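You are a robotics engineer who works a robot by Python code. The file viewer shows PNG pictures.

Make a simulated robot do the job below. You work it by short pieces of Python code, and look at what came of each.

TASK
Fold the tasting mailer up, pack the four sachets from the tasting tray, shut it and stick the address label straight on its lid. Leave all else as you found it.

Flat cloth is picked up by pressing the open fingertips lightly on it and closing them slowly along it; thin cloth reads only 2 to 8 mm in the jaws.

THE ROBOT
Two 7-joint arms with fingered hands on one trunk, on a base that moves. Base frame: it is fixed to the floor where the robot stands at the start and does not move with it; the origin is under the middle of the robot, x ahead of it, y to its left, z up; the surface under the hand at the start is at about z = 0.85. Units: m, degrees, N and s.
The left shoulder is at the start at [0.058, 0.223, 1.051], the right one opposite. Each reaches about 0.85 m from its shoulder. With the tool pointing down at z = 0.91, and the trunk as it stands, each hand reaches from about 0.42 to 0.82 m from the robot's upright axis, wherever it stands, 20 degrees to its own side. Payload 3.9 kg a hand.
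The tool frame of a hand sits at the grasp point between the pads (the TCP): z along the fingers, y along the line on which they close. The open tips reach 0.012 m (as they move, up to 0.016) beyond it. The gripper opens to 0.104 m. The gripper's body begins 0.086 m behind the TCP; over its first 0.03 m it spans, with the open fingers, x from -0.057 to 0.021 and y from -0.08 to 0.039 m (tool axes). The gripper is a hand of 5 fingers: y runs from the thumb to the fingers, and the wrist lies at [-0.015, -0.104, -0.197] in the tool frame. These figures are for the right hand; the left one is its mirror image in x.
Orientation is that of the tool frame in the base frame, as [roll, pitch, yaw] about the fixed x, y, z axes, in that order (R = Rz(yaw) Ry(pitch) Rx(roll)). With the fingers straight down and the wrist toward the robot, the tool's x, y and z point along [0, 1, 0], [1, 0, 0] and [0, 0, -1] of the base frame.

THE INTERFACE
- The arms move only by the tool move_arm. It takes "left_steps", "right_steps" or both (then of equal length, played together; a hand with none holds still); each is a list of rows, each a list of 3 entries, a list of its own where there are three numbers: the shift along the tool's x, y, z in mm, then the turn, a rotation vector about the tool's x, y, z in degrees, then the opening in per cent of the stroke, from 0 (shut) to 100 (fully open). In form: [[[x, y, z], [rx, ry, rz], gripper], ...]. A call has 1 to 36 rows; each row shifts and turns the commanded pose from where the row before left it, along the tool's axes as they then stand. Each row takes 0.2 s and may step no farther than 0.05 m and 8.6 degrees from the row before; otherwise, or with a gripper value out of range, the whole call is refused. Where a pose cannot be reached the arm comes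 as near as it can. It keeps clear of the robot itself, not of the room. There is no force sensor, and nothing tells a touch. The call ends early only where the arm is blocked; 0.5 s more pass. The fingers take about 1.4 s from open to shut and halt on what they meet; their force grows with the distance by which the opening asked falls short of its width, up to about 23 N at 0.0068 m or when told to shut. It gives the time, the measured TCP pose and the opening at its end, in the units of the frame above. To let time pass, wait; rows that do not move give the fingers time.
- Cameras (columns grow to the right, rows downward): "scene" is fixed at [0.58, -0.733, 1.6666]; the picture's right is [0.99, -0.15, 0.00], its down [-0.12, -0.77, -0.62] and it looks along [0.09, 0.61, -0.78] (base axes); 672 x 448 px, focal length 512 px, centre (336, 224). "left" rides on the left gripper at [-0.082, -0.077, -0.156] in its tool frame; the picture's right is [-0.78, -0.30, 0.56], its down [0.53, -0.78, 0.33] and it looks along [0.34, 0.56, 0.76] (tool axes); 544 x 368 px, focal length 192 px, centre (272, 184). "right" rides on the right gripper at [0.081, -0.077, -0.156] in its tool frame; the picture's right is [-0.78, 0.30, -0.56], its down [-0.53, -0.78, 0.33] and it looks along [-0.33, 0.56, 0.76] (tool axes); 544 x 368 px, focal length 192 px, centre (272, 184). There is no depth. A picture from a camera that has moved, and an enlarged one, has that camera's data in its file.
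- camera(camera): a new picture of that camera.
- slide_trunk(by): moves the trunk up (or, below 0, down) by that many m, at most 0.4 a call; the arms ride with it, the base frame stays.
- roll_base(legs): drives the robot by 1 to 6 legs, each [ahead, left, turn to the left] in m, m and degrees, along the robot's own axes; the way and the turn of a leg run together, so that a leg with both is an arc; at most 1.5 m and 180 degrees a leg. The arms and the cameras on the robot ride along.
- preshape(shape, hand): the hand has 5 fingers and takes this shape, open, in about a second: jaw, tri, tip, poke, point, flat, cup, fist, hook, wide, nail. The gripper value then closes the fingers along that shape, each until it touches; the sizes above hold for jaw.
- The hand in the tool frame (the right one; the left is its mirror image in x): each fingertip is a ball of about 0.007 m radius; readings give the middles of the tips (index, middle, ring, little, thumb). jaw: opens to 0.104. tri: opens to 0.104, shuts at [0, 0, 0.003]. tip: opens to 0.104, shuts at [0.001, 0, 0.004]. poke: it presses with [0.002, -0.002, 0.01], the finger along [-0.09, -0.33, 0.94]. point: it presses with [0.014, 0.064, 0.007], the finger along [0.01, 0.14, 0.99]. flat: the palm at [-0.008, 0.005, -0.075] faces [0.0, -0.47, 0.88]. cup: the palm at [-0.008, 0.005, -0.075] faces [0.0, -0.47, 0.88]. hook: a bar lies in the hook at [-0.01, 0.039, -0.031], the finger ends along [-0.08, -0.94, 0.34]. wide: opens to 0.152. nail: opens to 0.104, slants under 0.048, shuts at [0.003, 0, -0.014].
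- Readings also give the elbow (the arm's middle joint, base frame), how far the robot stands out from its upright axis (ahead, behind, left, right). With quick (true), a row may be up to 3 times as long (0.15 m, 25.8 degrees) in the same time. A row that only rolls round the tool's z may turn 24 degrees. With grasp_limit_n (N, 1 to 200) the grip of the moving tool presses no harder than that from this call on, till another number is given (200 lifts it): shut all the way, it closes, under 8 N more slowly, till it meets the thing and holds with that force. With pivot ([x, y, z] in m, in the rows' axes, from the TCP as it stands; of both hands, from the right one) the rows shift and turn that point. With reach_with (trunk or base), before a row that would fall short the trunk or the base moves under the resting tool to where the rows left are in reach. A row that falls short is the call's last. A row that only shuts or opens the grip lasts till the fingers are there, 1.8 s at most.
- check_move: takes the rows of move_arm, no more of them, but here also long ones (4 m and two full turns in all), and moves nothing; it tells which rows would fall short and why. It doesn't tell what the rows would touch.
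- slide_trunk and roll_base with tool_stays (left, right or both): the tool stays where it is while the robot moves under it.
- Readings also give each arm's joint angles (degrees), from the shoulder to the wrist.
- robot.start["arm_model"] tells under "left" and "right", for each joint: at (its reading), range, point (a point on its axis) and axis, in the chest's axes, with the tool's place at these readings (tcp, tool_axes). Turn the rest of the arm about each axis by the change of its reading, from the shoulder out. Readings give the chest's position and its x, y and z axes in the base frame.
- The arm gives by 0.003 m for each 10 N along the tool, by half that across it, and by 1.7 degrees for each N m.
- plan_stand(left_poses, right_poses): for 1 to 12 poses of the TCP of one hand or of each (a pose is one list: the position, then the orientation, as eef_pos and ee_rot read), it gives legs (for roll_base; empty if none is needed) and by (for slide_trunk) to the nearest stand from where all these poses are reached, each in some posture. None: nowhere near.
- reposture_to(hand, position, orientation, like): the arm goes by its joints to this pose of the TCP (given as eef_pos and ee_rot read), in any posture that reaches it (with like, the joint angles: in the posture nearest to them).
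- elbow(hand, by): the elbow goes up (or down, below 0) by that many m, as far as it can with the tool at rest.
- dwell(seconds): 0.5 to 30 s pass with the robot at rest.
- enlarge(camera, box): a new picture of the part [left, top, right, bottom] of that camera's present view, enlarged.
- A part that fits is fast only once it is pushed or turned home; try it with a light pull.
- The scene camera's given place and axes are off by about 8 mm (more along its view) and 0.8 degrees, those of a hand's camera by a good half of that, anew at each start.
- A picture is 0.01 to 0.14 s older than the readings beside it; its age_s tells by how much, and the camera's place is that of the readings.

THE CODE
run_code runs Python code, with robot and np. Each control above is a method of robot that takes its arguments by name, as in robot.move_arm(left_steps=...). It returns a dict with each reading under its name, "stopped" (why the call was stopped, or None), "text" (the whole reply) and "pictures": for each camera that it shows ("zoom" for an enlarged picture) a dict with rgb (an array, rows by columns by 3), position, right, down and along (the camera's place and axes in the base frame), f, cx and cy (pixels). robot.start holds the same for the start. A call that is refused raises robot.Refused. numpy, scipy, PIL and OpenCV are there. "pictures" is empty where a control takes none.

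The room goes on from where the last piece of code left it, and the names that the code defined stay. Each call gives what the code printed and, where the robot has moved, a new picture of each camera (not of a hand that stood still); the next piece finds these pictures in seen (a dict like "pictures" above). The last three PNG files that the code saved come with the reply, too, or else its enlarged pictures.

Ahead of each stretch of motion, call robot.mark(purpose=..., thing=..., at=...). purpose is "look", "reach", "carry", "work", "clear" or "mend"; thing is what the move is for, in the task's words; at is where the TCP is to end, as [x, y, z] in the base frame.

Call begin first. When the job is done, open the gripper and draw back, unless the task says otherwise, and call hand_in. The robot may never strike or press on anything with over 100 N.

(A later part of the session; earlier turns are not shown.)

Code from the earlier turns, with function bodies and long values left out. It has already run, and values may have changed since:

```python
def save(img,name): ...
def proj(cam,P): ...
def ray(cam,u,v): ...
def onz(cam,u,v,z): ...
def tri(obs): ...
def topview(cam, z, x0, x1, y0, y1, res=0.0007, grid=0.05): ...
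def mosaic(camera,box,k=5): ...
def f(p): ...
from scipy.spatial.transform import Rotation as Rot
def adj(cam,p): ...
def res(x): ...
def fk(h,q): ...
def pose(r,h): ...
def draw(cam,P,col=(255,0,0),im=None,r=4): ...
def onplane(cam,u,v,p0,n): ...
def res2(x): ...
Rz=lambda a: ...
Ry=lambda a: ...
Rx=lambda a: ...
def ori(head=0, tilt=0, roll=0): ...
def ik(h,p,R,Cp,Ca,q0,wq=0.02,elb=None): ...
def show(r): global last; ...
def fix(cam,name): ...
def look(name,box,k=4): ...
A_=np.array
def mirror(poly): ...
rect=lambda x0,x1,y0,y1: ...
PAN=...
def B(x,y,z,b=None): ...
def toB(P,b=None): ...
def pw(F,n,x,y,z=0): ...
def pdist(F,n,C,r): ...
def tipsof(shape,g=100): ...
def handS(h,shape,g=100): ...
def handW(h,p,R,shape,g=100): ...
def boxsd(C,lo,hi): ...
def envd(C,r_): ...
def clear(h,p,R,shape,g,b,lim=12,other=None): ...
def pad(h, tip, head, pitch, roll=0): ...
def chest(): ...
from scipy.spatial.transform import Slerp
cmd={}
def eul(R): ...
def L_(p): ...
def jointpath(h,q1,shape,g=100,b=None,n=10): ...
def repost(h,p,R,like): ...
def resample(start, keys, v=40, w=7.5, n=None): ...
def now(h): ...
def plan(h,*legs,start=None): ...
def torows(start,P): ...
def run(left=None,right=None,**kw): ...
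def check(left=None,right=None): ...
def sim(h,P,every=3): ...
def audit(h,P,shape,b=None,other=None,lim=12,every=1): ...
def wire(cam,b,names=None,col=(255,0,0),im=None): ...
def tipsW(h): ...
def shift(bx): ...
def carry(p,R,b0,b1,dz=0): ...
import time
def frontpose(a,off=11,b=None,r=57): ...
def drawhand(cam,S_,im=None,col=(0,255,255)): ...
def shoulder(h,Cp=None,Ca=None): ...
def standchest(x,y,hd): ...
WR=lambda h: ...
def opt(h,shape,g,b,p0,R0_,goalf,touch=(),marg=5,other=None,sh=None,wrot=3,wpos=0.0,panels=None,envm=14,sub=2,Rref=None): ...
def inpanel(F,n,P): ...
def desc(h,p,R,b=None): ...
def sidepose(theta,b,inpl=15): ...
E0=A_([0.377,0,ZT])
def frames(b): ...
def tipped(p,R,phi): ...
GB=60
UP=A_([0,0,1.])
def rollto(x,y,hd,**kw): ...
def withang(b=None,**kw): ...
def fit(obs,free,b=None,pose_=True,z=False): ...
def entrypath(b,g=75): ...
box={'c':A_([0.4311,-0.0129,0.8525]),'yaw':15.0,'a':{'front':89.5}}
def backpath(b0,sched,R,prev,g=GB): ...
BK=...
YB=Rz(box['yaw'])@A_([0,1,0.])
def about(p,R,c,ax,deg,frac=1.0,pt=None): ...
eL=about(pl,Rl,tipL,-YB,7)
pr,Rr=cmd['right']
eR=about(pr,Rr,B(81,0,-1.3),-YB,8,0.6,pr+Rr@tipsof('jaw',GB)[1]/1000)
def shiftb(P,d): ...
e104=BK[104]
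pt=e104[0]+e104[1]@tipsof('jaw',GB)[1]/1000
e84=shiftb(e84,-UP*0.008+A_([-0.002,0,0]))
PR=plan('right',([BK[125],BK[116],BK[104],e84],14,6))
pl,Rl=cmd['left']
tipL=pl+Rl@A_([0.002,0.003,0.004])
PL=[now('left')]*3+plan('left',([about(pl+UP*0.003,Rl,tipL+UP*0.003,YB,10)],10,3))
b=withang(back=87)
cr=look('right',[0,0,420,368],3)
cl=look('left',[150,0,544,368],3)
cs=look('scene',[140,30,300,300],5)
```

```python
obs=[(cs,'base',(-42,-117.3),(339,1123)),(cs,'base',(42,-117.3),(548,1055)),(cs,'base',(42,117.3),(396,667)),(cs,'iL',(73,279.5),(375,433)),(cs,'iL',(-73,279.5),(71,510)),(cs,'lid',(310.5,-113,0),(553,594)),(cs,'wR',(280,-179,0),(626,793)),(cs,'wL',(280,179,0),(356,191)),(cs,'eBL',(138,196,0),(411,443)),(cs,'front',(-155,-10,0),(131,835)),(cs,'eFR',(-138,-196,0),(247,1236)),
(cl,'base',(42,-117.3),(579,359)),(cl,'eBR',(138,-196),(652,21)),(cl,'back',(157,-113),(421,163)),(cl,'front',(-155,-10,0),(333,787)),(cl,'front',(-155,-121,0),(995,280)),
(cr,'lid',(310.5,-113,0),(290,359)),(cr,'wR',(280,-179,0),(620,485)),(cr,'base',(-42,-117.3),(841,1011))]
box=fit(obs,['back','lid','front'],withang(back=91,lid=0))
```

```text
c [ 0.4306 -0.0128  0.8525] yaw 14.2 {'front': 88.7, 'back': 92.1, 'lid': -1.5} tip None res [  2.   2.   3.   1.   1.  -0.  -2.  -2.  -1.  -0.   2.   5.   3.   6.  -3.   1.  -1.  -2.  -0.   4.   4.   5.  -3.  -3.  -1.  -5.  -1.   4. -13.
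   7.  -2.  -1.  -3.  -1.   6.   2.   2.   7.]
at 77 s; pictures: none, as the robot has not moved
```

```python
YB=Rz(box['yaw'])@A_([0,1,0.]); XB=Rz(box['yaw'])@A_([1,0,0.])
pl,Rl=cmd['left']; pl=pl.copy(); pl[2]=0.868; Rl2=ori(box['yaw']-18,4)
PL=plan('left',([(pl,Rl)],6),([(pl+YB*0.03+XB*0.004,Rl2)],6,2.5))
pr,Rr=cmd['right']
PR=[now('right')]*2+plan('right',([(pr-XB*0.036,Rr)],7))
robot.mark(purpose='carry',thing='tasting mailer',at=L_(PR[-1][0]))
r=run(PL,PR)
b=withang(); b['c']=box['c']-XB*0.021; b['yaw']=9.0
cs=look('scene',[120,30,320,350],4); save(wire(cs,b),'a.png')
```

```text
t 79.1 stopped None
left [0.4114, 0.0146, 0.8689] [176.1, 0.3, 86.2] w 0.0 jaw q [49.7, 13.7, -64.2, 97.4, 27.1, -71.2, 35.5] elb [0.0527, 0.2124, 0.9916]
right [0.4881, -0.1074, 0.9343] [-145.0, -68.6, 91.2] w 0.0619 jaw q [30.0, 59.1, -41.0, 91.0, 127.6, -39.6, 14.6] elb [0.3175, -0.5378, 1.05]
left err mm [-1.1  0.3  0.9] deg [-0.3  0.1  0. ] tips [[-7.6, 2.6, 4.1], [10.8, 3.9, 3.0], [27.2, 3.6, -0.2], [42.5, 4.7, -11.7], [1.4, 3.7, -0.5]]
right err mm [0.2 0.9 0.6] deg [-0.1 -0.2 -0. ] tips [[6.1, 38.3, 4.0], [-11.3, 39.5, 3.8], [-26.9, 38.9, -0.5], [-43.6, 40.8, -12.4], [0.4, -39.0, 2.7]]
at 79 s; pictures: scene, right, left, a.png
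```

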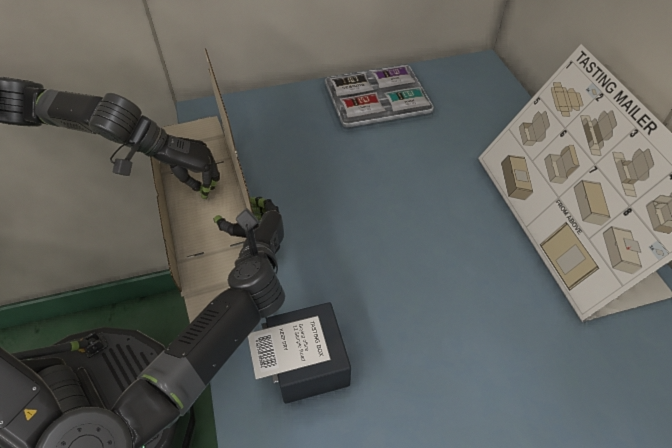

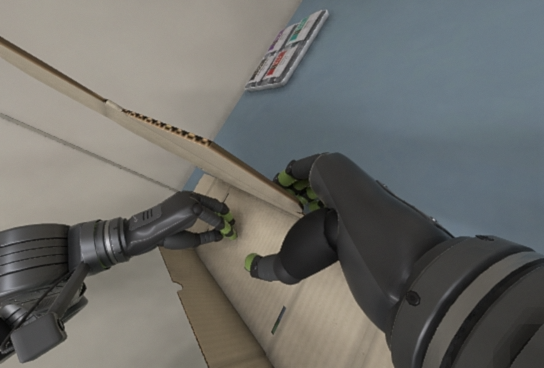

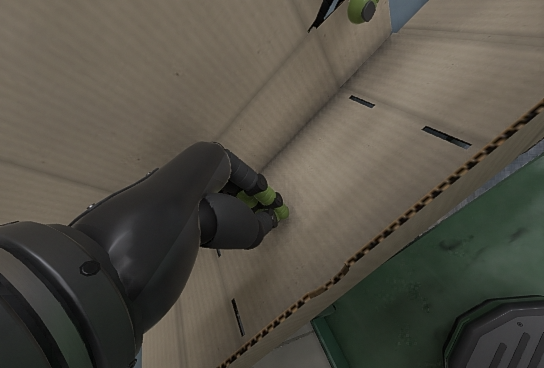

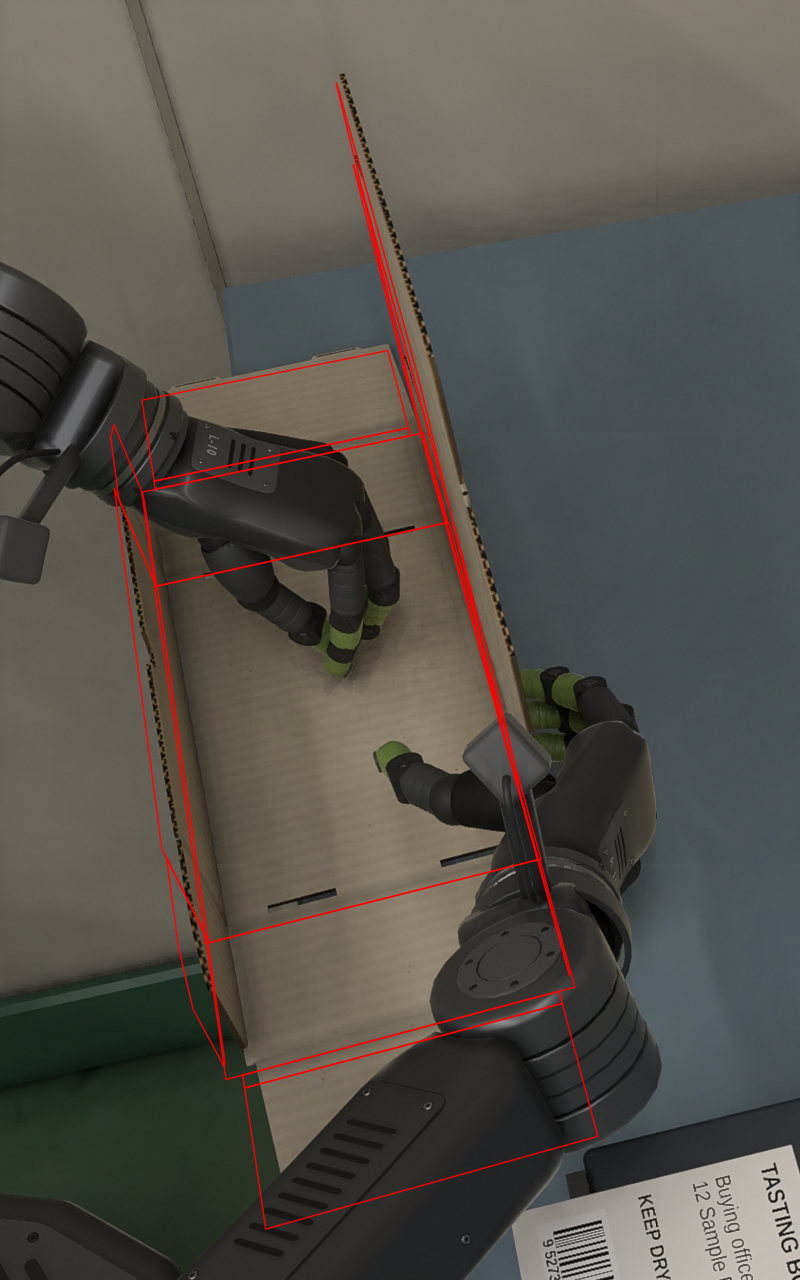

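```python
cl=look('left',[150,0,544,368],3)
obs=[(cs,'base',(-42,-117.3),(302,901)),(cs,'iL',(73,279.5),(389,345)),(cs,'sR',(-80.5,-200),(247,1065)),(cs,'lid',(310.5,-113,0),(464,493)),(cs,'front',(-155,-10,0),(152,663))]
b=fit(obs,['back'],b); save(wire(cl,b),'a.png')
edge=lambda P: ((A_(P)-E0)@Rz(6.45))[...,0]*1000
print([round(float(edge(B(x,y,0,b)))) for x,y in((-73,-279),(-73,-240),(-81,-122),(-81,122),(-73,279))])
```

```text
c [ 0.4158 -0.0107  0.8525] yaw 10.0 {'front': 88.7, 'back': 92.8, 'lid': -1.5} tip None res [ 1. -0. -0. -3.  0. -0.  1.  2. -2. -0.]
[-18, -21, -36, -51, -53]
at 79 s; pictures: a.png
```

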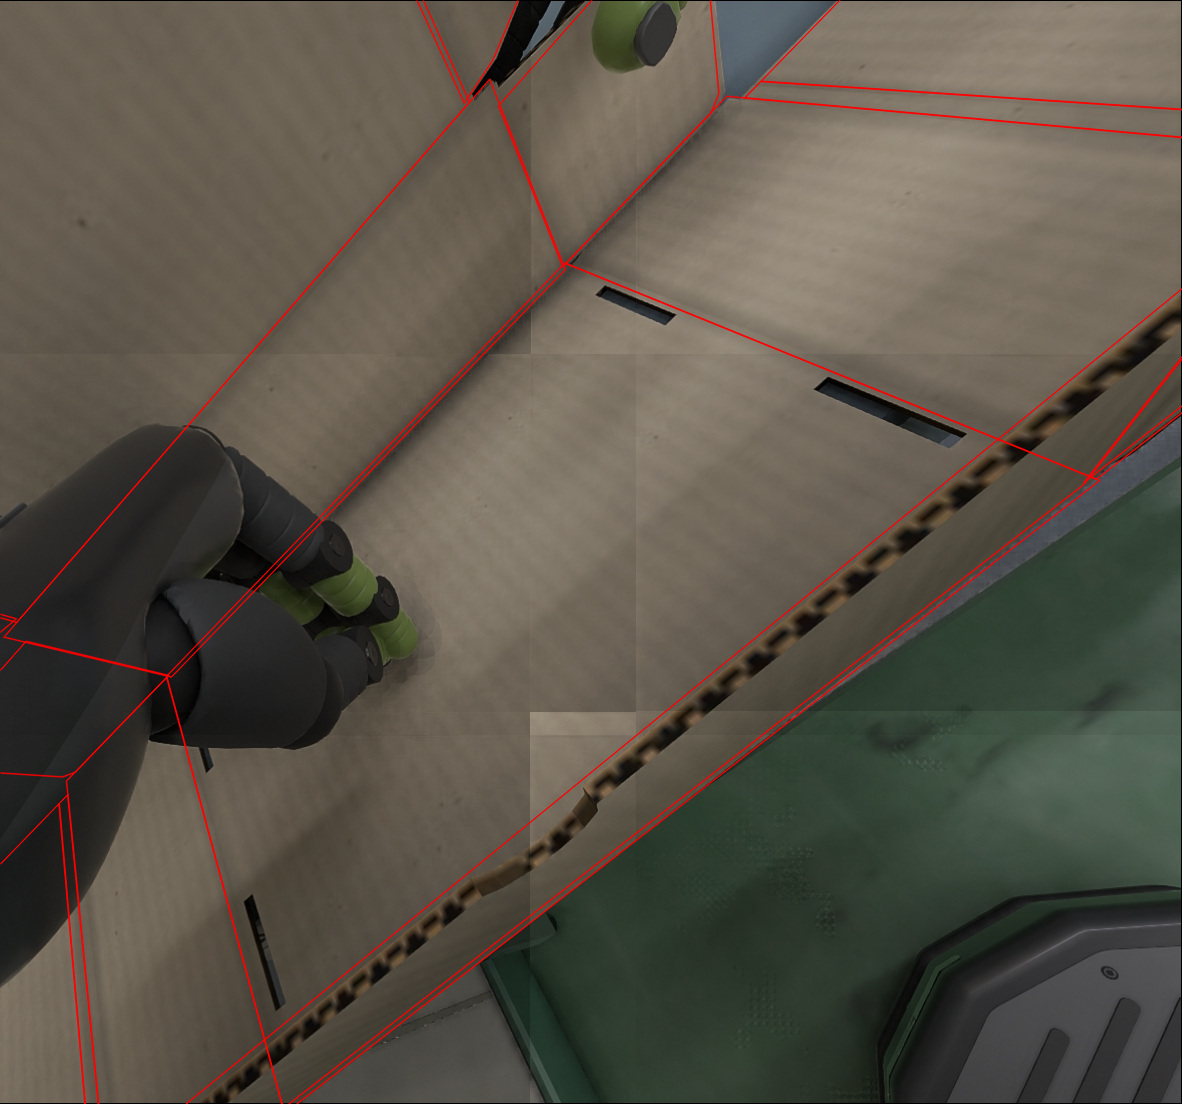

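```python
earF=[(-83,120.5),(-83,192),(-87,196),(-138,196),(-151,171),(-153.5,120.5)]; earB=[(-x,y) for x,y in earF][::-1]
for s,sg in(('L',1),('R',-1)):
    m=(lambda p:p) if sg>0 else mirror
    PAN['eF'+s]=('front',(0,120.5*sg),(sg,0,0),m(earF)); PAN['eB'+s]=('back',(0,120.5*sg),(sg,0,0),m(earB))
PAN['front']=('base',(-81,0),(0,1,0),rect(-155.5,-81,-121.3,121.3))
box=withang(b,back=92); box['c']=b['c']-XB*0.004; box['yaw']=8.9
def axes():
    global XB,YB; YB=Rz(box['yaw'])@A_([0,1,0.]); XB=Rz(box['yaw'])@A_([1,0,0.])
axes()
Lh=(B(8,58,11),ori(box['yaw']-22,4)); LS=handW('left',*Lh,'jaw',0); print(clear('left',*Lh,'jaw',0,box,25))
def earpath(h,ear,sched,b0,other,fing=0,panels=None):
    out=[]; sg=1 if h=='left' else -1; sx=1 if ear[1]=='B' else -1
    for a,g,hd,tl,rl,rr,zz in sched:
        b=withang(b0,**{ear:a}); F=frames(b); R=ori(b0['yaw']+hd,tl,rl)
        def goalf(F,T,p,R):
            q=inpanel(F,ear,T[fing]); return [(q[2]+9.3)*2,(q[1]*sg-120.5-rr)*0.5,(q[0]*sx-81-zz)*0.5]
        p=pw(F,ear,sx*(81+zz),sg*(120.5+rr),-12)-R@(tipsof('jaw',g)[fing]*[-sg,1,1])/1000
        s='L' if sg>0 else 'R'
        p,R,c=opt(h,'jaw',g,b,p,R,goalf,touch=[(ear,t) for t in('idxT','midT','thT','idx2','mid2')],marg=5,other=other,sh=shoulder(h),panels=['base','back','lid','front']+[k+s for k in('eB','eF','w','s','i')],envm=25,wrot=25)
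        out.append((p,R,g)); print(a,'cost %.1f'%c,desc(h,p,R,b),'\n     ',clear(h,p,R,'jaw',g,b,7,other))
    return out
print(desc('right',*cmd['right']))
EB=earpath('right','eBR',[(0,60,105,30,0,58,45),(25,60,100,30,0,58,45),(50,45,90,28,0,58,45),(75,25,75,28,0,58,45),(95,10,62,26,0,58,45),(115,5,50,24,0,58,45),(133,5,42,22,0,58,45)],box,LS)
```

```text
base:idxT 0(7,51) | back:lit1 20(135,90) | lid:lit1 24(152,93) | table:idxT 3
axis head 80 pitch 21 z [-0.47  0.83 -0.3 ] x [0.05 0.36 0.93] wrist [ 0.521 -0.319  1.   ]
0 cost 2.3 axis head 105 pitch 28 z [-0.11  0.41 -0.91] x [-0.96 -0.27 -0.  ] wrist [ 0.633 -0.358  1.02 ] 
      eBR:idx2 -1(142,-181)
25 cost 2.5 axis head 100 pitch 28 z [-0.06  0.41 -0.91] x [-0.98 -0.18 -0.01] wrist [ 0.59  -0.369  1.021] 
      eBR:idx2 0(142,-180)
50 cost 1.5 axis head 89 pitch 28 z [ 0.    0.43 -0.9 ] x [-1.    0.03  0.01] wrist [ 0.526 -0.369  1.018] 
      eBR:idx2 -0(140,-180) | wR:ring1 5(169,-163)
75 cost 1.9 axis head 74 pitch 23 z [ 0.11  0.49 -0.87] x [-0.96  0.29  0.04] wrist [ 0.457 -0.356  1.005] 
      eBR:idx2 -1(139,-179) | wR:lit1 4(171,-164)
95 cost 2.6 axis head 60 pitch 23 z [ 0.26  0.42 -0.87] x [-0.87  0.49 -0.02] wrist [ 0.399 -0.322  1.013] 
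      eBR:idx2 -1(141,-181) | wR:lit1 4(175,-150)
115 cost 4.3 axis head 46 pitch 23 z [ 0.34  0.38 -0.86] x [-0.7   0.71  0.04] wrist [ 0.356 -0.284  1.011] 
      eBR:mid2 -1(150,-158) | wR:lit1 6(172,-143)
133 cost 7.5 axis head 33 pitch 20 z [ 0.45  0.32 -0.84] x [-0.53  0.85  0.04] wrist [ 0.321 -0.245  1.002] 
      eBR:mid2 -2(150,-158)
at 79 s; pictures: none, as the robot has not moved
```

```python
def earpath(h,ear,sched,b0,other,wrot=25):
    out=[]; sg=1 if h=='left' else -1; sx=1 if ear[1]=='B' else -1
    for a,g,R,fing,rr,zz in sched:
        b=withang(b0,**{ear:a}); F=frames(b)
        def goalf(F,T,p,R):
            q=inpanel(F,ear,T[fing]); return [(q[2]+9.3)*1.0,(q[1]*sg-120.5-rr)*0.5,(q[0]*sx-81-zz)*0.5]
        p=pw(F,ear,sx*(81+zz),sg*(120.5+rr),-12)-R@(tipsof('jaw',g)[fing]*[-sg,1,1])/1000
        s='L' if sg>0 else 'R'
        p,R,c=opt(h,'jaw',g,b,p,R,goalf,touch=[(ear,t) for t in('idxT','midT','thT','idx2','mid2','ringT','ring2')],marg=5,other=other,sh=shoulder(h),panels=['base','back','lid','front']+[k+s for k in('eB','eF','w','s','i')],envm=25,wrot=wrot)
        out.append((p,R,g)); print(a,'cost %.1f'%c,desc(h,p,R,b),'\n     ',clear(h,p,R,'jaw',g,b,7,other))
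    return out
sl=Slerp([0,1],Rot.from_matrix([cmd['right'][1],ori(box['yaw']+45,20)])); SL=lambda t:sl(t).as_matrix()
EB=earpath('right','eBR',[(0,60,SL(.15),1,56,50),(25,60,SL(.3),1,56,50),(50,50,SL(.48),1,58,48),(75,35,SL(.66),0,58,50),(95,20,SL(.82),0,60,46),(115,5,SL(.93),0,60,46),(135,5,SL(1),0,62,46)],box,LS)
b2=withang(eBR=92); Y=box['yaw']
EF=earpath('right','eFR',[(0,5,ori(Y+30,25),1,58,48),(25,5,ori(Y+42,25),1,58,48),(50,5,ori(Y+55,25),0,58,48),(75,5,ori(Y+68,24),0,58,48),(95,5,ori(Y+78,22),0,58,48),(115,5,ori(Y+86,18),0,58,48),(135,5,ori(Y+90,14),0,60,48)],b2,LS)
```

```text
0 cost 2.6 axis head 77 pitch 31 z [-0.43  0.74 -0.52] x [-0.09  0.54  0.84] wrist [ 0.519 -0.382  1.028] 
      eBR:idxT -1(147,-167)
25 cost 5.7 axis head 73 pitch 31 z [-0.37  0.73 -0.57] x [-0.17  0.55  0.82] wrist [ 0.486 -0.387  1.025] 
      eBR:idxT -2(146,-170)
50 cost 9.8 axis head 72 pitch 29 z [-0.32  0.68 -0.66] x [-0.36  0.55  0.75] wrist [ 0.463 -0.383  1.017] 
      eBR:idxT -2(143,-178)
75 cost 0.0 axis head 59 pitch 35 z [-0.09  0.48 -0.87] x [-0.57  0.69  0.44] wrist [ 0.416 -0.337  1.038] 
      eBR:idxT 0(131,-178)
95 cost 0.8 axis head 52 pitch 34 z [ 0.06  0.38 -0.92] x [-0.65  0.71  0.25] wrist [ 0.389 -0.304  1.04 ] 
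      eBR:idx2 -1(141,-176)
115 cost 3.2 axis head 44 pitch 30 z [ 0.23  0.33 -0.92] x [-0.64  0.76  0.11] wrist [ 0.36  -0.271  1.035] 
      eBR:mid2 -2(155,-156) | wR:lit1 5(168,-144)
135 cost 7.1 axis head 38 pitch 24 z [ 0.39  0.27 -0.88] x [-0.62  0.78 -0.03] wrist [ 0.335 -0.244  1.026] 
      eBR:mid2 -2(151,-165)
0 cost 12.9 axis head 42 pitch 4 z [ 0.52  0.55 -0.65] x [-0.66  0.75  0.1 ] wrist [ 0.215 -0.389  0.941] 
      eFR:mid2 -2(-141,-191)
25 cost 8.3 axis head 53 pitch 16 z [ 0.31  0.53 -0.79] x [-0.78  0.62  0.1 ] wrist [ 0.286 -0.393  0.989] 
      eFR:mid2 -2(-144,-187)
50 cost 2.5 axis head 54 pitch 27 z [ 0.25  0.35 -0.9 ] x [-0.8   0.6   0.01] wrist [ 0.331 -0.358  1.033] 
      eFR:midT -3(-138,-199)
75 cost 1.6 axis head 68 pitch 27 z [ 0.16  0.4  -0.9 ] x [-0.93  0.37  0.  ] wrist [ 0.386 -0.345  1.034] 
      eFR:midT -1(-138,-197)
95 cost 2.3 axis head 76 pitch 29 z [ 0.11  0.4  -0.91] x [-0.97  0.23 -0.01] wrist [ 0.414 -0.322  1.04 ] 
      eFR:idx2 -1(-145,-178) | eBR:ring2 4(153,-188)
115 cost 3.7 axis head 92 pitch 33 z [-0.04  0.34 -0.94] x [-1.   -0.02  0.03] wrist [ 0.461 -0.282  1.051] 
      eFR:idx2 -1(-144,-182) | eBR:litT 5(147,-171)
135 cost 2.7 axis head 91 pitch 37 z [-0.03  0.28 -0.96] x [-1.    0.01  0.04] wrist [ 0.445 -0.255  1.062] 
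      eFR:idx2 -1(-144,-183)
at 79 s; pictures: none, as the robot has not moved
```

```python
pr,Rr=cmd['right']; p1=pr-XB*0.006
s0=shiftb(EB[0],XB*0.006)
PR=plan('right',([(p1,Rr)],6))
PR2=plan('right',([(p1+XB*0.005-YB*0.03+UP*0.002,Rr,60),s0],20,7),start=PR[-1])
PR3=plan('right',(EB,16,6.5),start=PR2[-1])
audit('right',PR2,'jaw',box,LS,lim=10); sim('right',PR+PR2+PR3,4)
Lp=Lh[0].copy(); Lp[2]=0.8555
PL=[now('left')]+plan('left',([(Lh[0]+UP*0.004,Lh[1])],25,7),([(Lp,Lh[1])],6)); print(len(PL),len(PR),len(PR2),len(PR3)); check(PL,PR+PR2+PR3)
```

```text
0 back:midT -0(145,-109) | lid:idxT 0(162,-104) | eBR:ringT 1(130,-118) | wR:idxT 4(162,-104)
1 back:midT 3(145,-125) | lid:idxT 5(162,-120) | eBR:midT 2(145,-125) | wR:idxT 3(162,-120)
2 eBR:midT 4(141,-142) | wR:idxT 6(157,-136)
3 eBR:idxT 4(152,-151)
4 eBR:idxT 5(147,-167)
0 [ 29.  60. -41.  92. 128. -39.  14.] 0.0 elb [ 0.31 -0.54  1.05] wr [ 0.51 -0.32  1.  ]
4 [ 26.  67. -38.  92. 128. -43.   8.] 0.0 elb [ 0.3  -0.57  1.08] wr [ 0.53 -0.37  1.02]
8 [ 14.  75. -35. 104. 128. -29.  -5.] 0.0 elb [ 0.28 -0.6   1.11] wr [ 0.47 -0.39  1.02]
12 [ 18.  77. -40. 116.  80. -20.  22.] 0.0 elb [ 0.29 -0.6   1.12] wr [ 0.42 -0.35  1.04]
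16 [ 11.  59. -30. 125.  27. -40.  43.] 0.0 elb [ 0.27 -0.57  1.03] wr [ 0.37 -0.28  1.04]
18 [  9.  49. -30. 128.   6. -47.  42.] 0.0 elb [ 0.26 -0.53  0.98] wr [ 0.33 -0.24  1.03]
5 1 5 13
every row is in reach
left fingertips at the last pose, as now bent (base frame): [[0.411, 0.039, 0.853], [0.416, 0.057, 0.854], [0.42, 0.073, 0.857], [0.423, 0.088, 0.869], [0.414, 0.047, 0.857]]
right fingertips at the last pose, as now bent (base frame): [[0.47, -0.069, 0.918], [0.483, -0.08, 0.919], [0.494, -0.092, 0.923], [0.503, -0.106, 0.935], [0.429, -0.124, 0.883]]
at 79 s; pictures: scene
```

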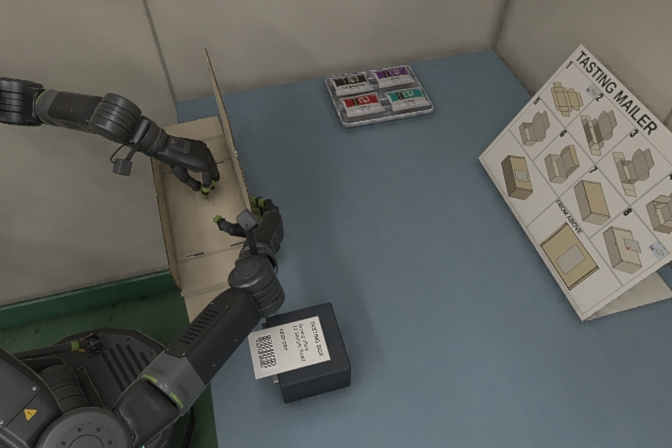

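```python
robot.mark(purpose='reach',thing='tasting mailer right back ear',at=L_(PR2[-1][0]))
r=run([now('left')]+PL,PR+[PR[-1]]+PR2)
cs=look('scene',[120,30,320,350],4); save(wire(cs,box),'a.png')
cl=look('left',[150,0,544,368],3); save(wire(cl,box),'b.png')
```

```text
t 81.0 stopped None
left [0.4121, 0.0466, 0.8642] [175.5, 0.1, 77.0] w 0.0 jaw q [51.5, 19.3, -64.1, 94.9, 38.3, -62.2, 22.3] elb [0.0404, 0.2399, 1.0068]
right [0.5001, -0.1872, 0.9222] [-162.7, -56.6, 108.6] w 0.0617 jaw q [25.4, 69.5, -37.6, 93.2, 124.7, -42.3, 8.3] elb [0.3024, -0.5775, 1.0913]
left err mm [ 1.2 -0.2  8.7] deg [-0.2 -0.5  0.1] tips [[-8.3, 2.0, 2.9], [10.8, 3.9, 3.0], [27.2, 3.6, -0.2], [42.5, 4.7, -11.7], [0.4, 2.7, -0.8]]
right err mm [-2.6 -0.3  2.3] deg [-0.  -0.1 -0. ] tips [[6.1, 38.3, 4.0], [-11.1, 38.6, 3.6], [-26.9, 38.9, -0.5], [-43.6, 40.8, -12.4], [0.4, -39.0, 2.7]]
at 81 s; pictures: scene, right, left, a.png, b.png
```

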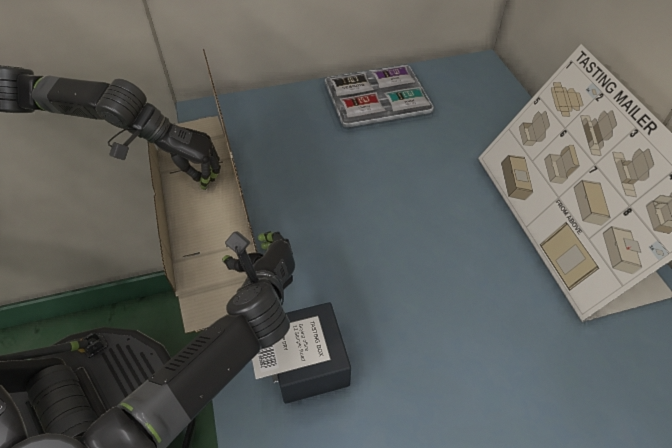

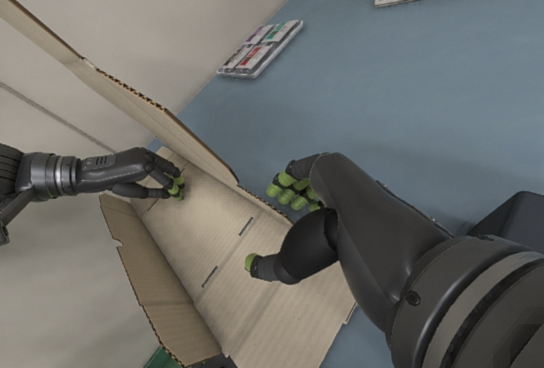

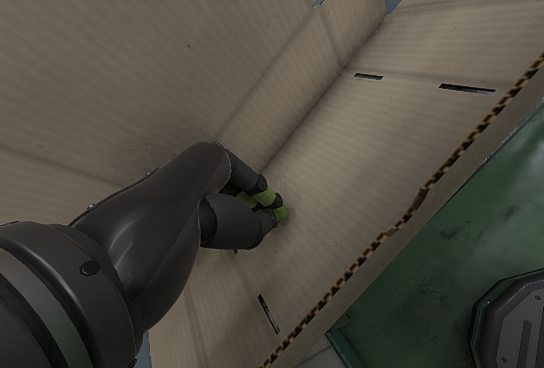

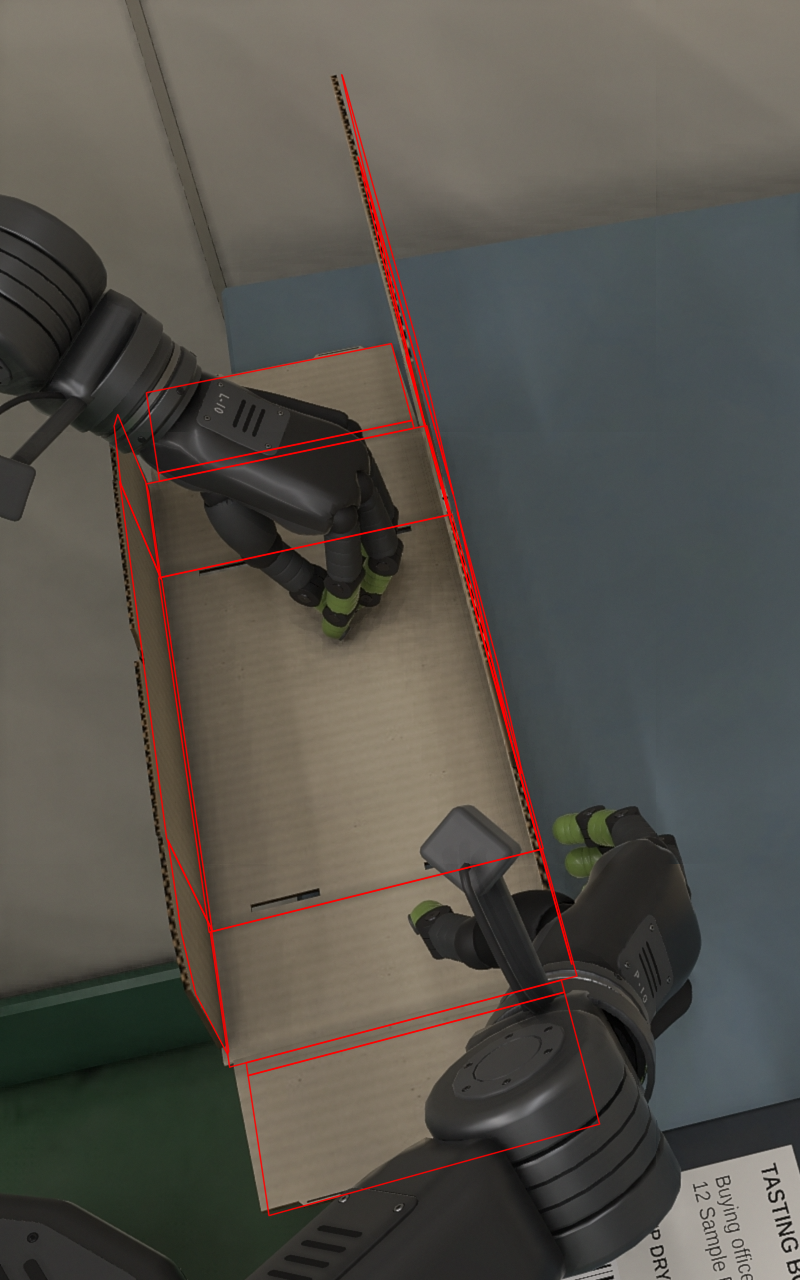

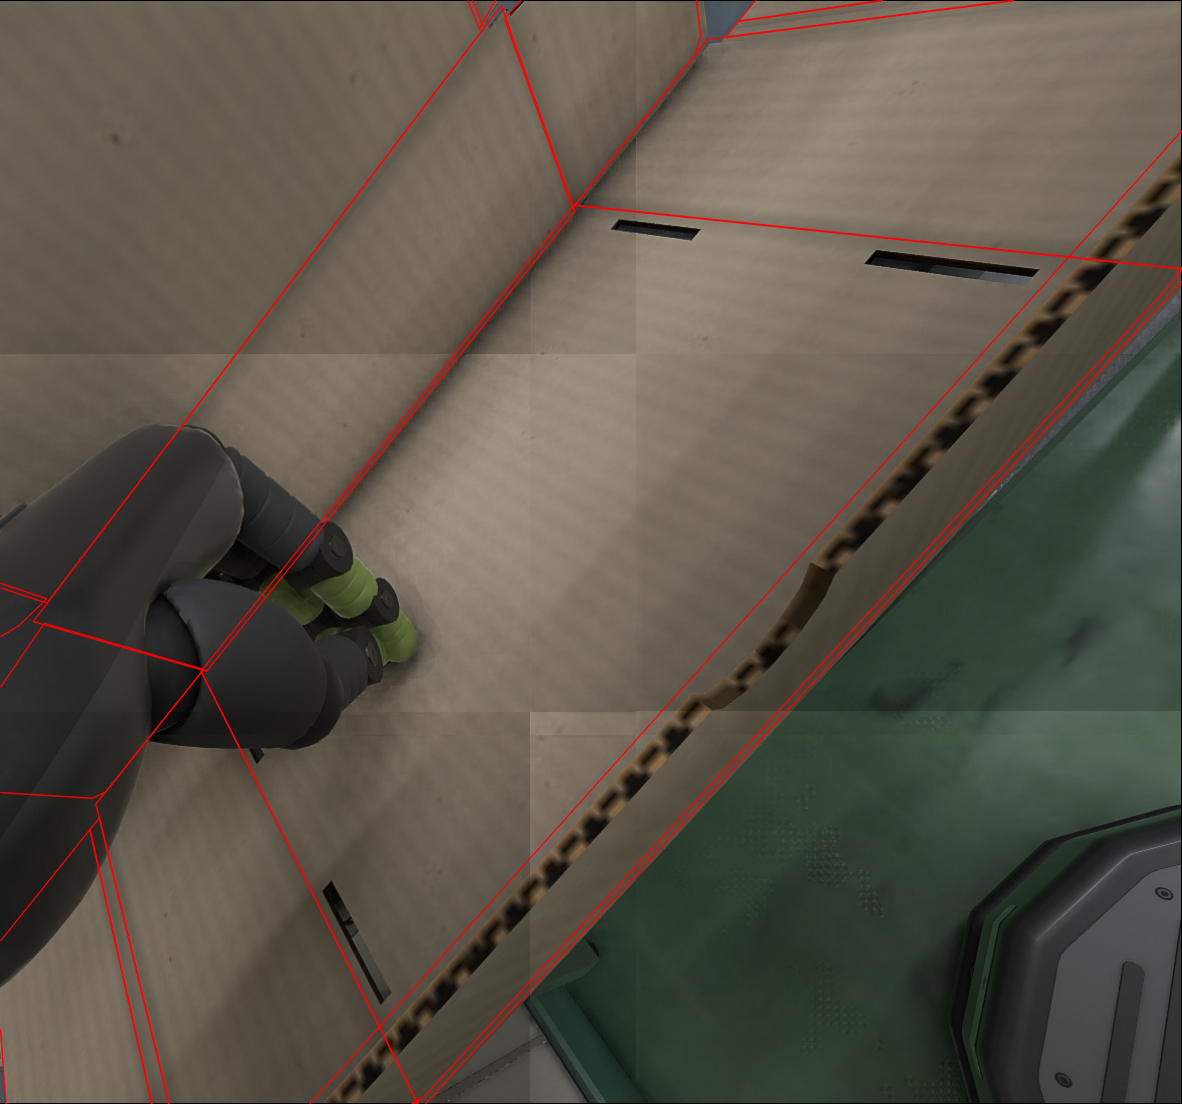

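```python
PR3=plan('right',(EB,16,6.5))
robot.mark(purpose='work',thing='tasting mailer right back ear',at=L_(PR3[-1][0]))
r=run(None,PR3)
b=withang(eBR=130,back=88)
cs=look('scene',[140,30,300,320],4); cl=look('left',[250,0,544,200],4); cr=look('right',[100,60,400,330],4)
save(wire(cs,b),'a.png'); save(wire(cl,b),'b.png'); save(wire(cr,b),'c.png')
```

```text
t 84.0 stopped None
left [0.4112, 0.0483, 0.8652] [175.4, -0.2, 77.1] w 0.0 jaw q [51.5, 19.5, -64.1, 94.9, 38.2, -62.2, 22.2] elb [0.0355, 0.2411, 1.0052]
right [0.4494, -0.1022, 0.9043] [150.9, 1.5, 137.6] w 0.0243 jaw q [13.8, 54.1, -37.6, 127.9, 2.7, -45.3, 51.1] elb [0.2709, -0.5435, 1.0055]
right err mm [-3.1 -1.3  2. ] deg [ 0.7 -0.   0.3] tips [[6.0, 16.1, 2.3], [-11.3, 18.9, 3.3], [-26.9, 17.1, 0.2], [-42.4, 19.4, -12.5], [1.2, -11.1, -0.1]]
at 85 s; pictures: scene, right, a.png, b.png, c.png
```

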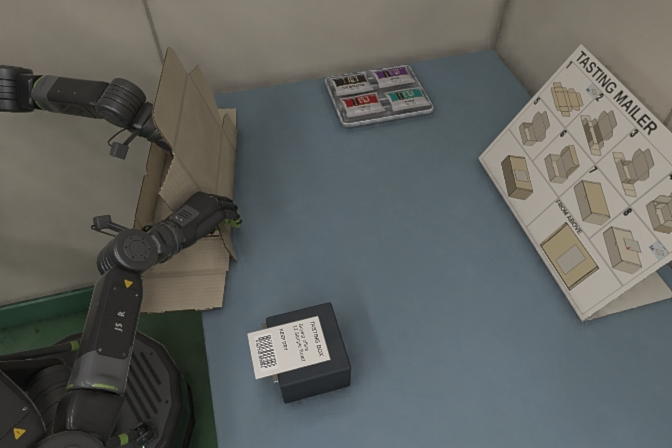

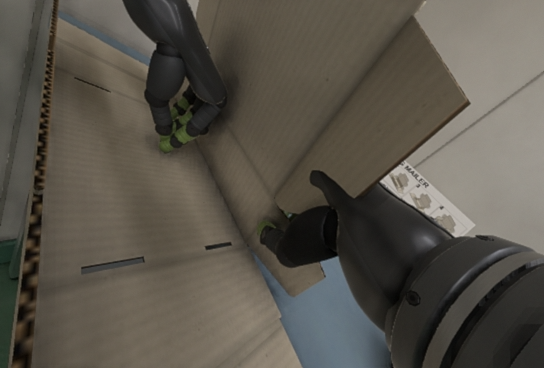

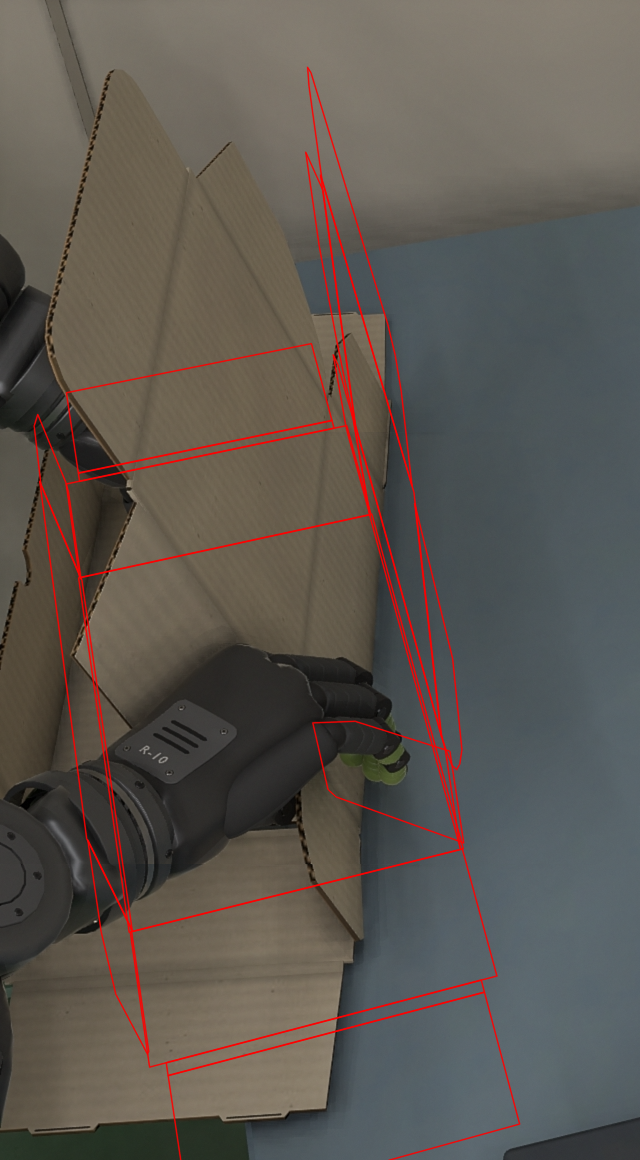

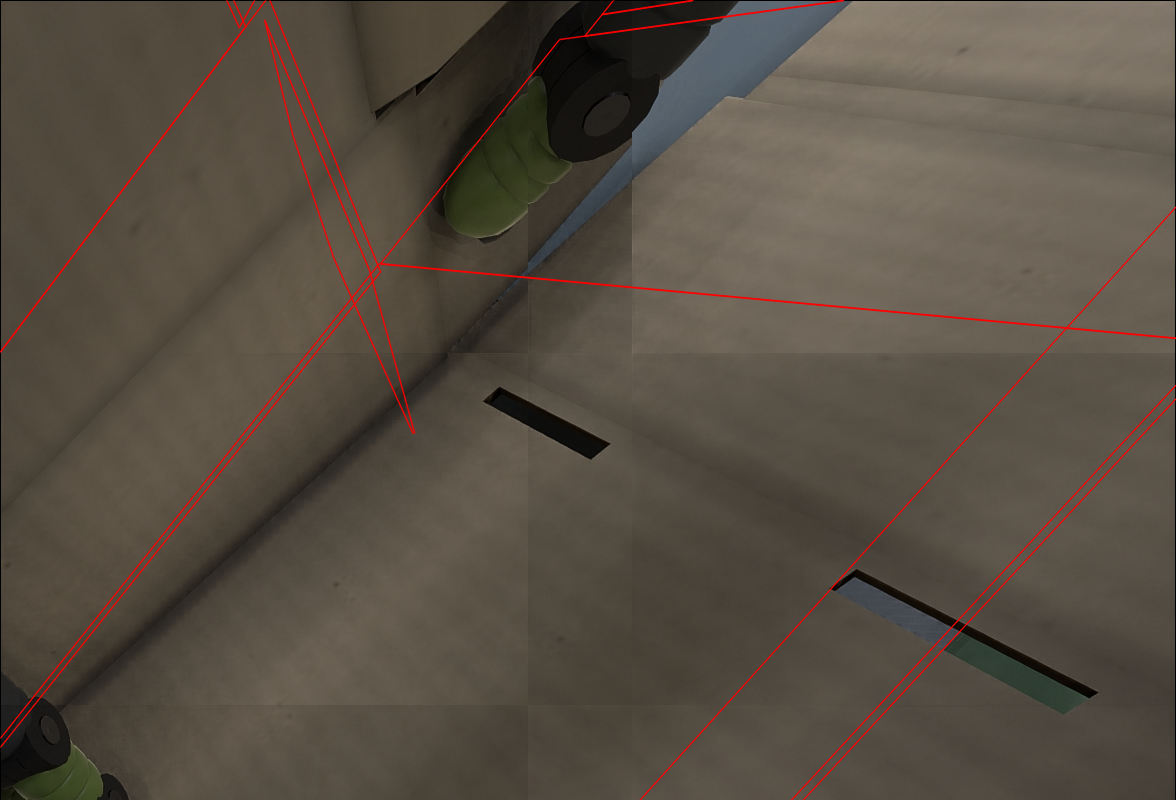

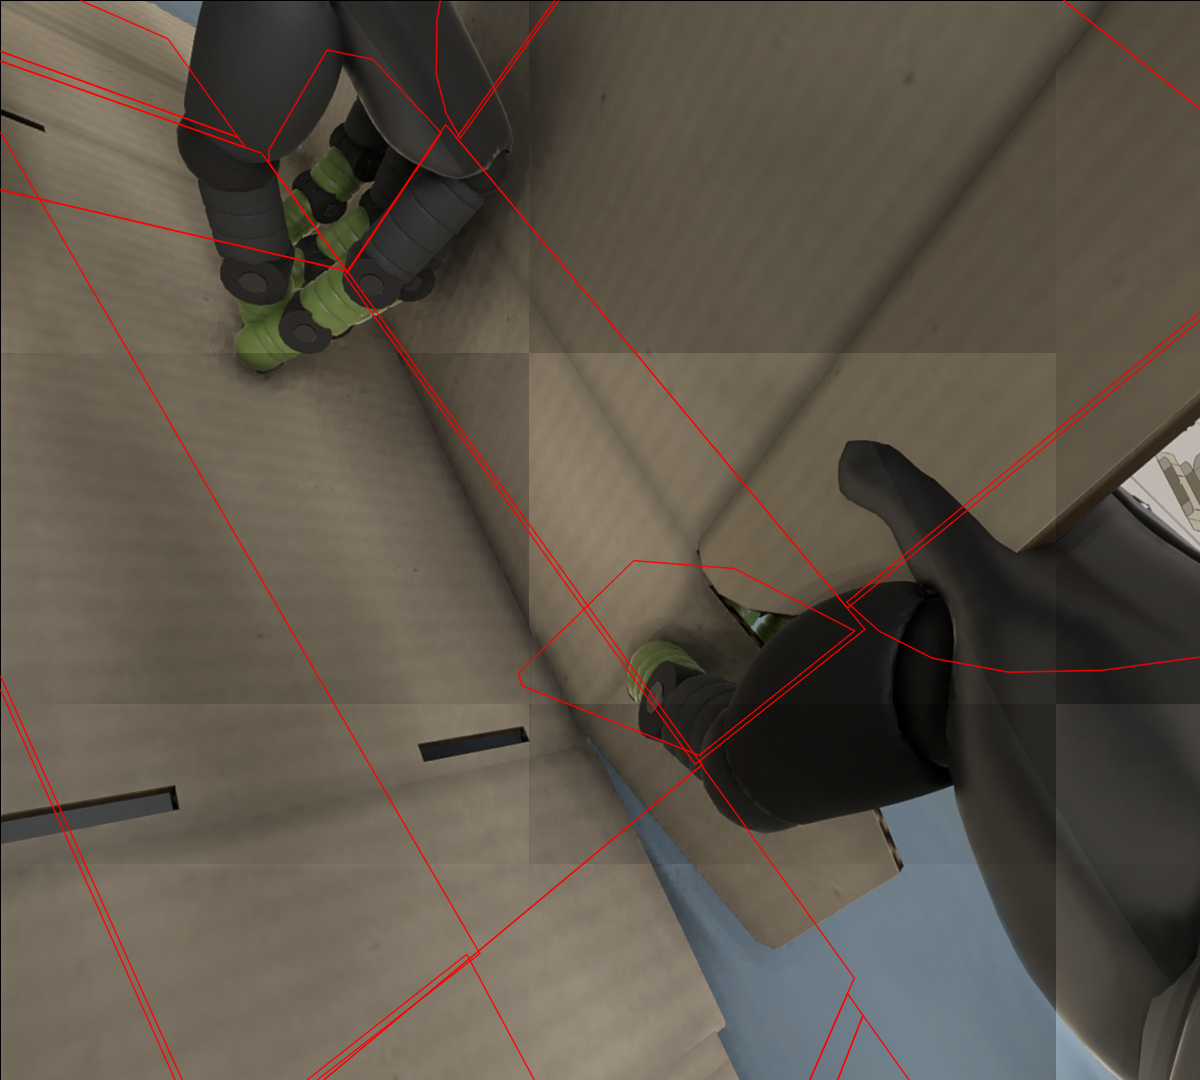

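```python
b=withang(back=112,wR=25,eBR=-12); b['yaw']=-7; b['c']=A_([0.395,-0.01,0.8525])
obs=[(cl,'base',(42,-117.3),(547,423)),(cl,'base',(-42,-117.3),(965,641)),(cl,'sR',(80.5,-200),(727,97)),(cl,'back',(157,-113),(377,118)),
(cr,'base',(42,-117.3),(474,744)),(cr,'sR',(80.5,-200),(725,1024)),(cr,'back',(157,-113),(698,551)),(cr,'eBR',(138,-196),(901,868)),(cr,'eBR',(85,-194),(768,947)),
(cs,'iR',(73,-279.5),(327,1107)),(cs,'iL',(73,279.5),(384,314)),(cs,'lid',(310.5,-113,0),(129,487)),(cs,'lid',(310.5,113,0),(189,170)),(cs,'wR',(280,-179,0),(77,657)),(cs,'wL',(280,179,0),(231,143)),(cs,'eBR',(138,-196,0),(313,882))]
b=fit(obs,['back','lid','wR','eBR','sR'],b)
print(clear('right',*pose(last,'right'),'jaw',20,b,8)); print(clear('left',*pose(last,'left'),'jaw',0,b,12)); print(toB(tipsW('right'),b).round(),toB(tipsW('left'),b).round())
print([round(float(edge(B(x,y,0,b)))) for x,y in((-73,-279),(-81,-122),(81,-122),(0,0),(28,0),(-81,122),(-73,279))])
```

```text
c [0.3907 0.0252 0.8525] yaw -3.8 {'front': 88.7, 'back': 103.6, 'lid': 1.2, 'wR': 35.6, 'eBR': -17.2, 'sR': 1.9} tip None res [ -1.   8.  -7.   5.   1.  -4.   0.  13.  -5.  11.  -3.   2.  -8.  17. -11.  15. -11.   5.   3.   1.  -5.  -2.   9.  14.   1.   2.  -3.   9.  -0.
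   0.  43.  -6.]
back:idxT -7(138,-109) | lid:idx2 -5(159,-109) | eBR:idx2 2(153,-111) | wR:th1 -6(212,-182)
base:idxT 2(19,17) | back:ring1 4(154,48) | lid:ring1 1(181,49) | table:idxT 5
[[  72. -108.   57.]
 [  87. -116.   58.]
 [  97. -128.   61.]
 [ 106. -141.   73.]
 [  60. -130.   46.]] [[18. 16. 10.]
 [24. 34. 10.]
 [27. 51. 13.]
 [29. 66. 25.]
 [22. 24. 14.]]
[-105, -85, 74, 16, 44, -42, -6]
at 85 s; pictures: none, as the robot has not moved
```

```python
cs=look('scene',[120,30,300,330],4); cl=look('left',[200,0,544,368],3); cr=look('right',[0,0,420,368],3)
save(wire(cs,b),'a.png'); save(wire(cl,b),'b.png'); save(wire(cr,b),'c.png')
```

```text
at 85 s; pictures: a.png, b.png, c.png
```

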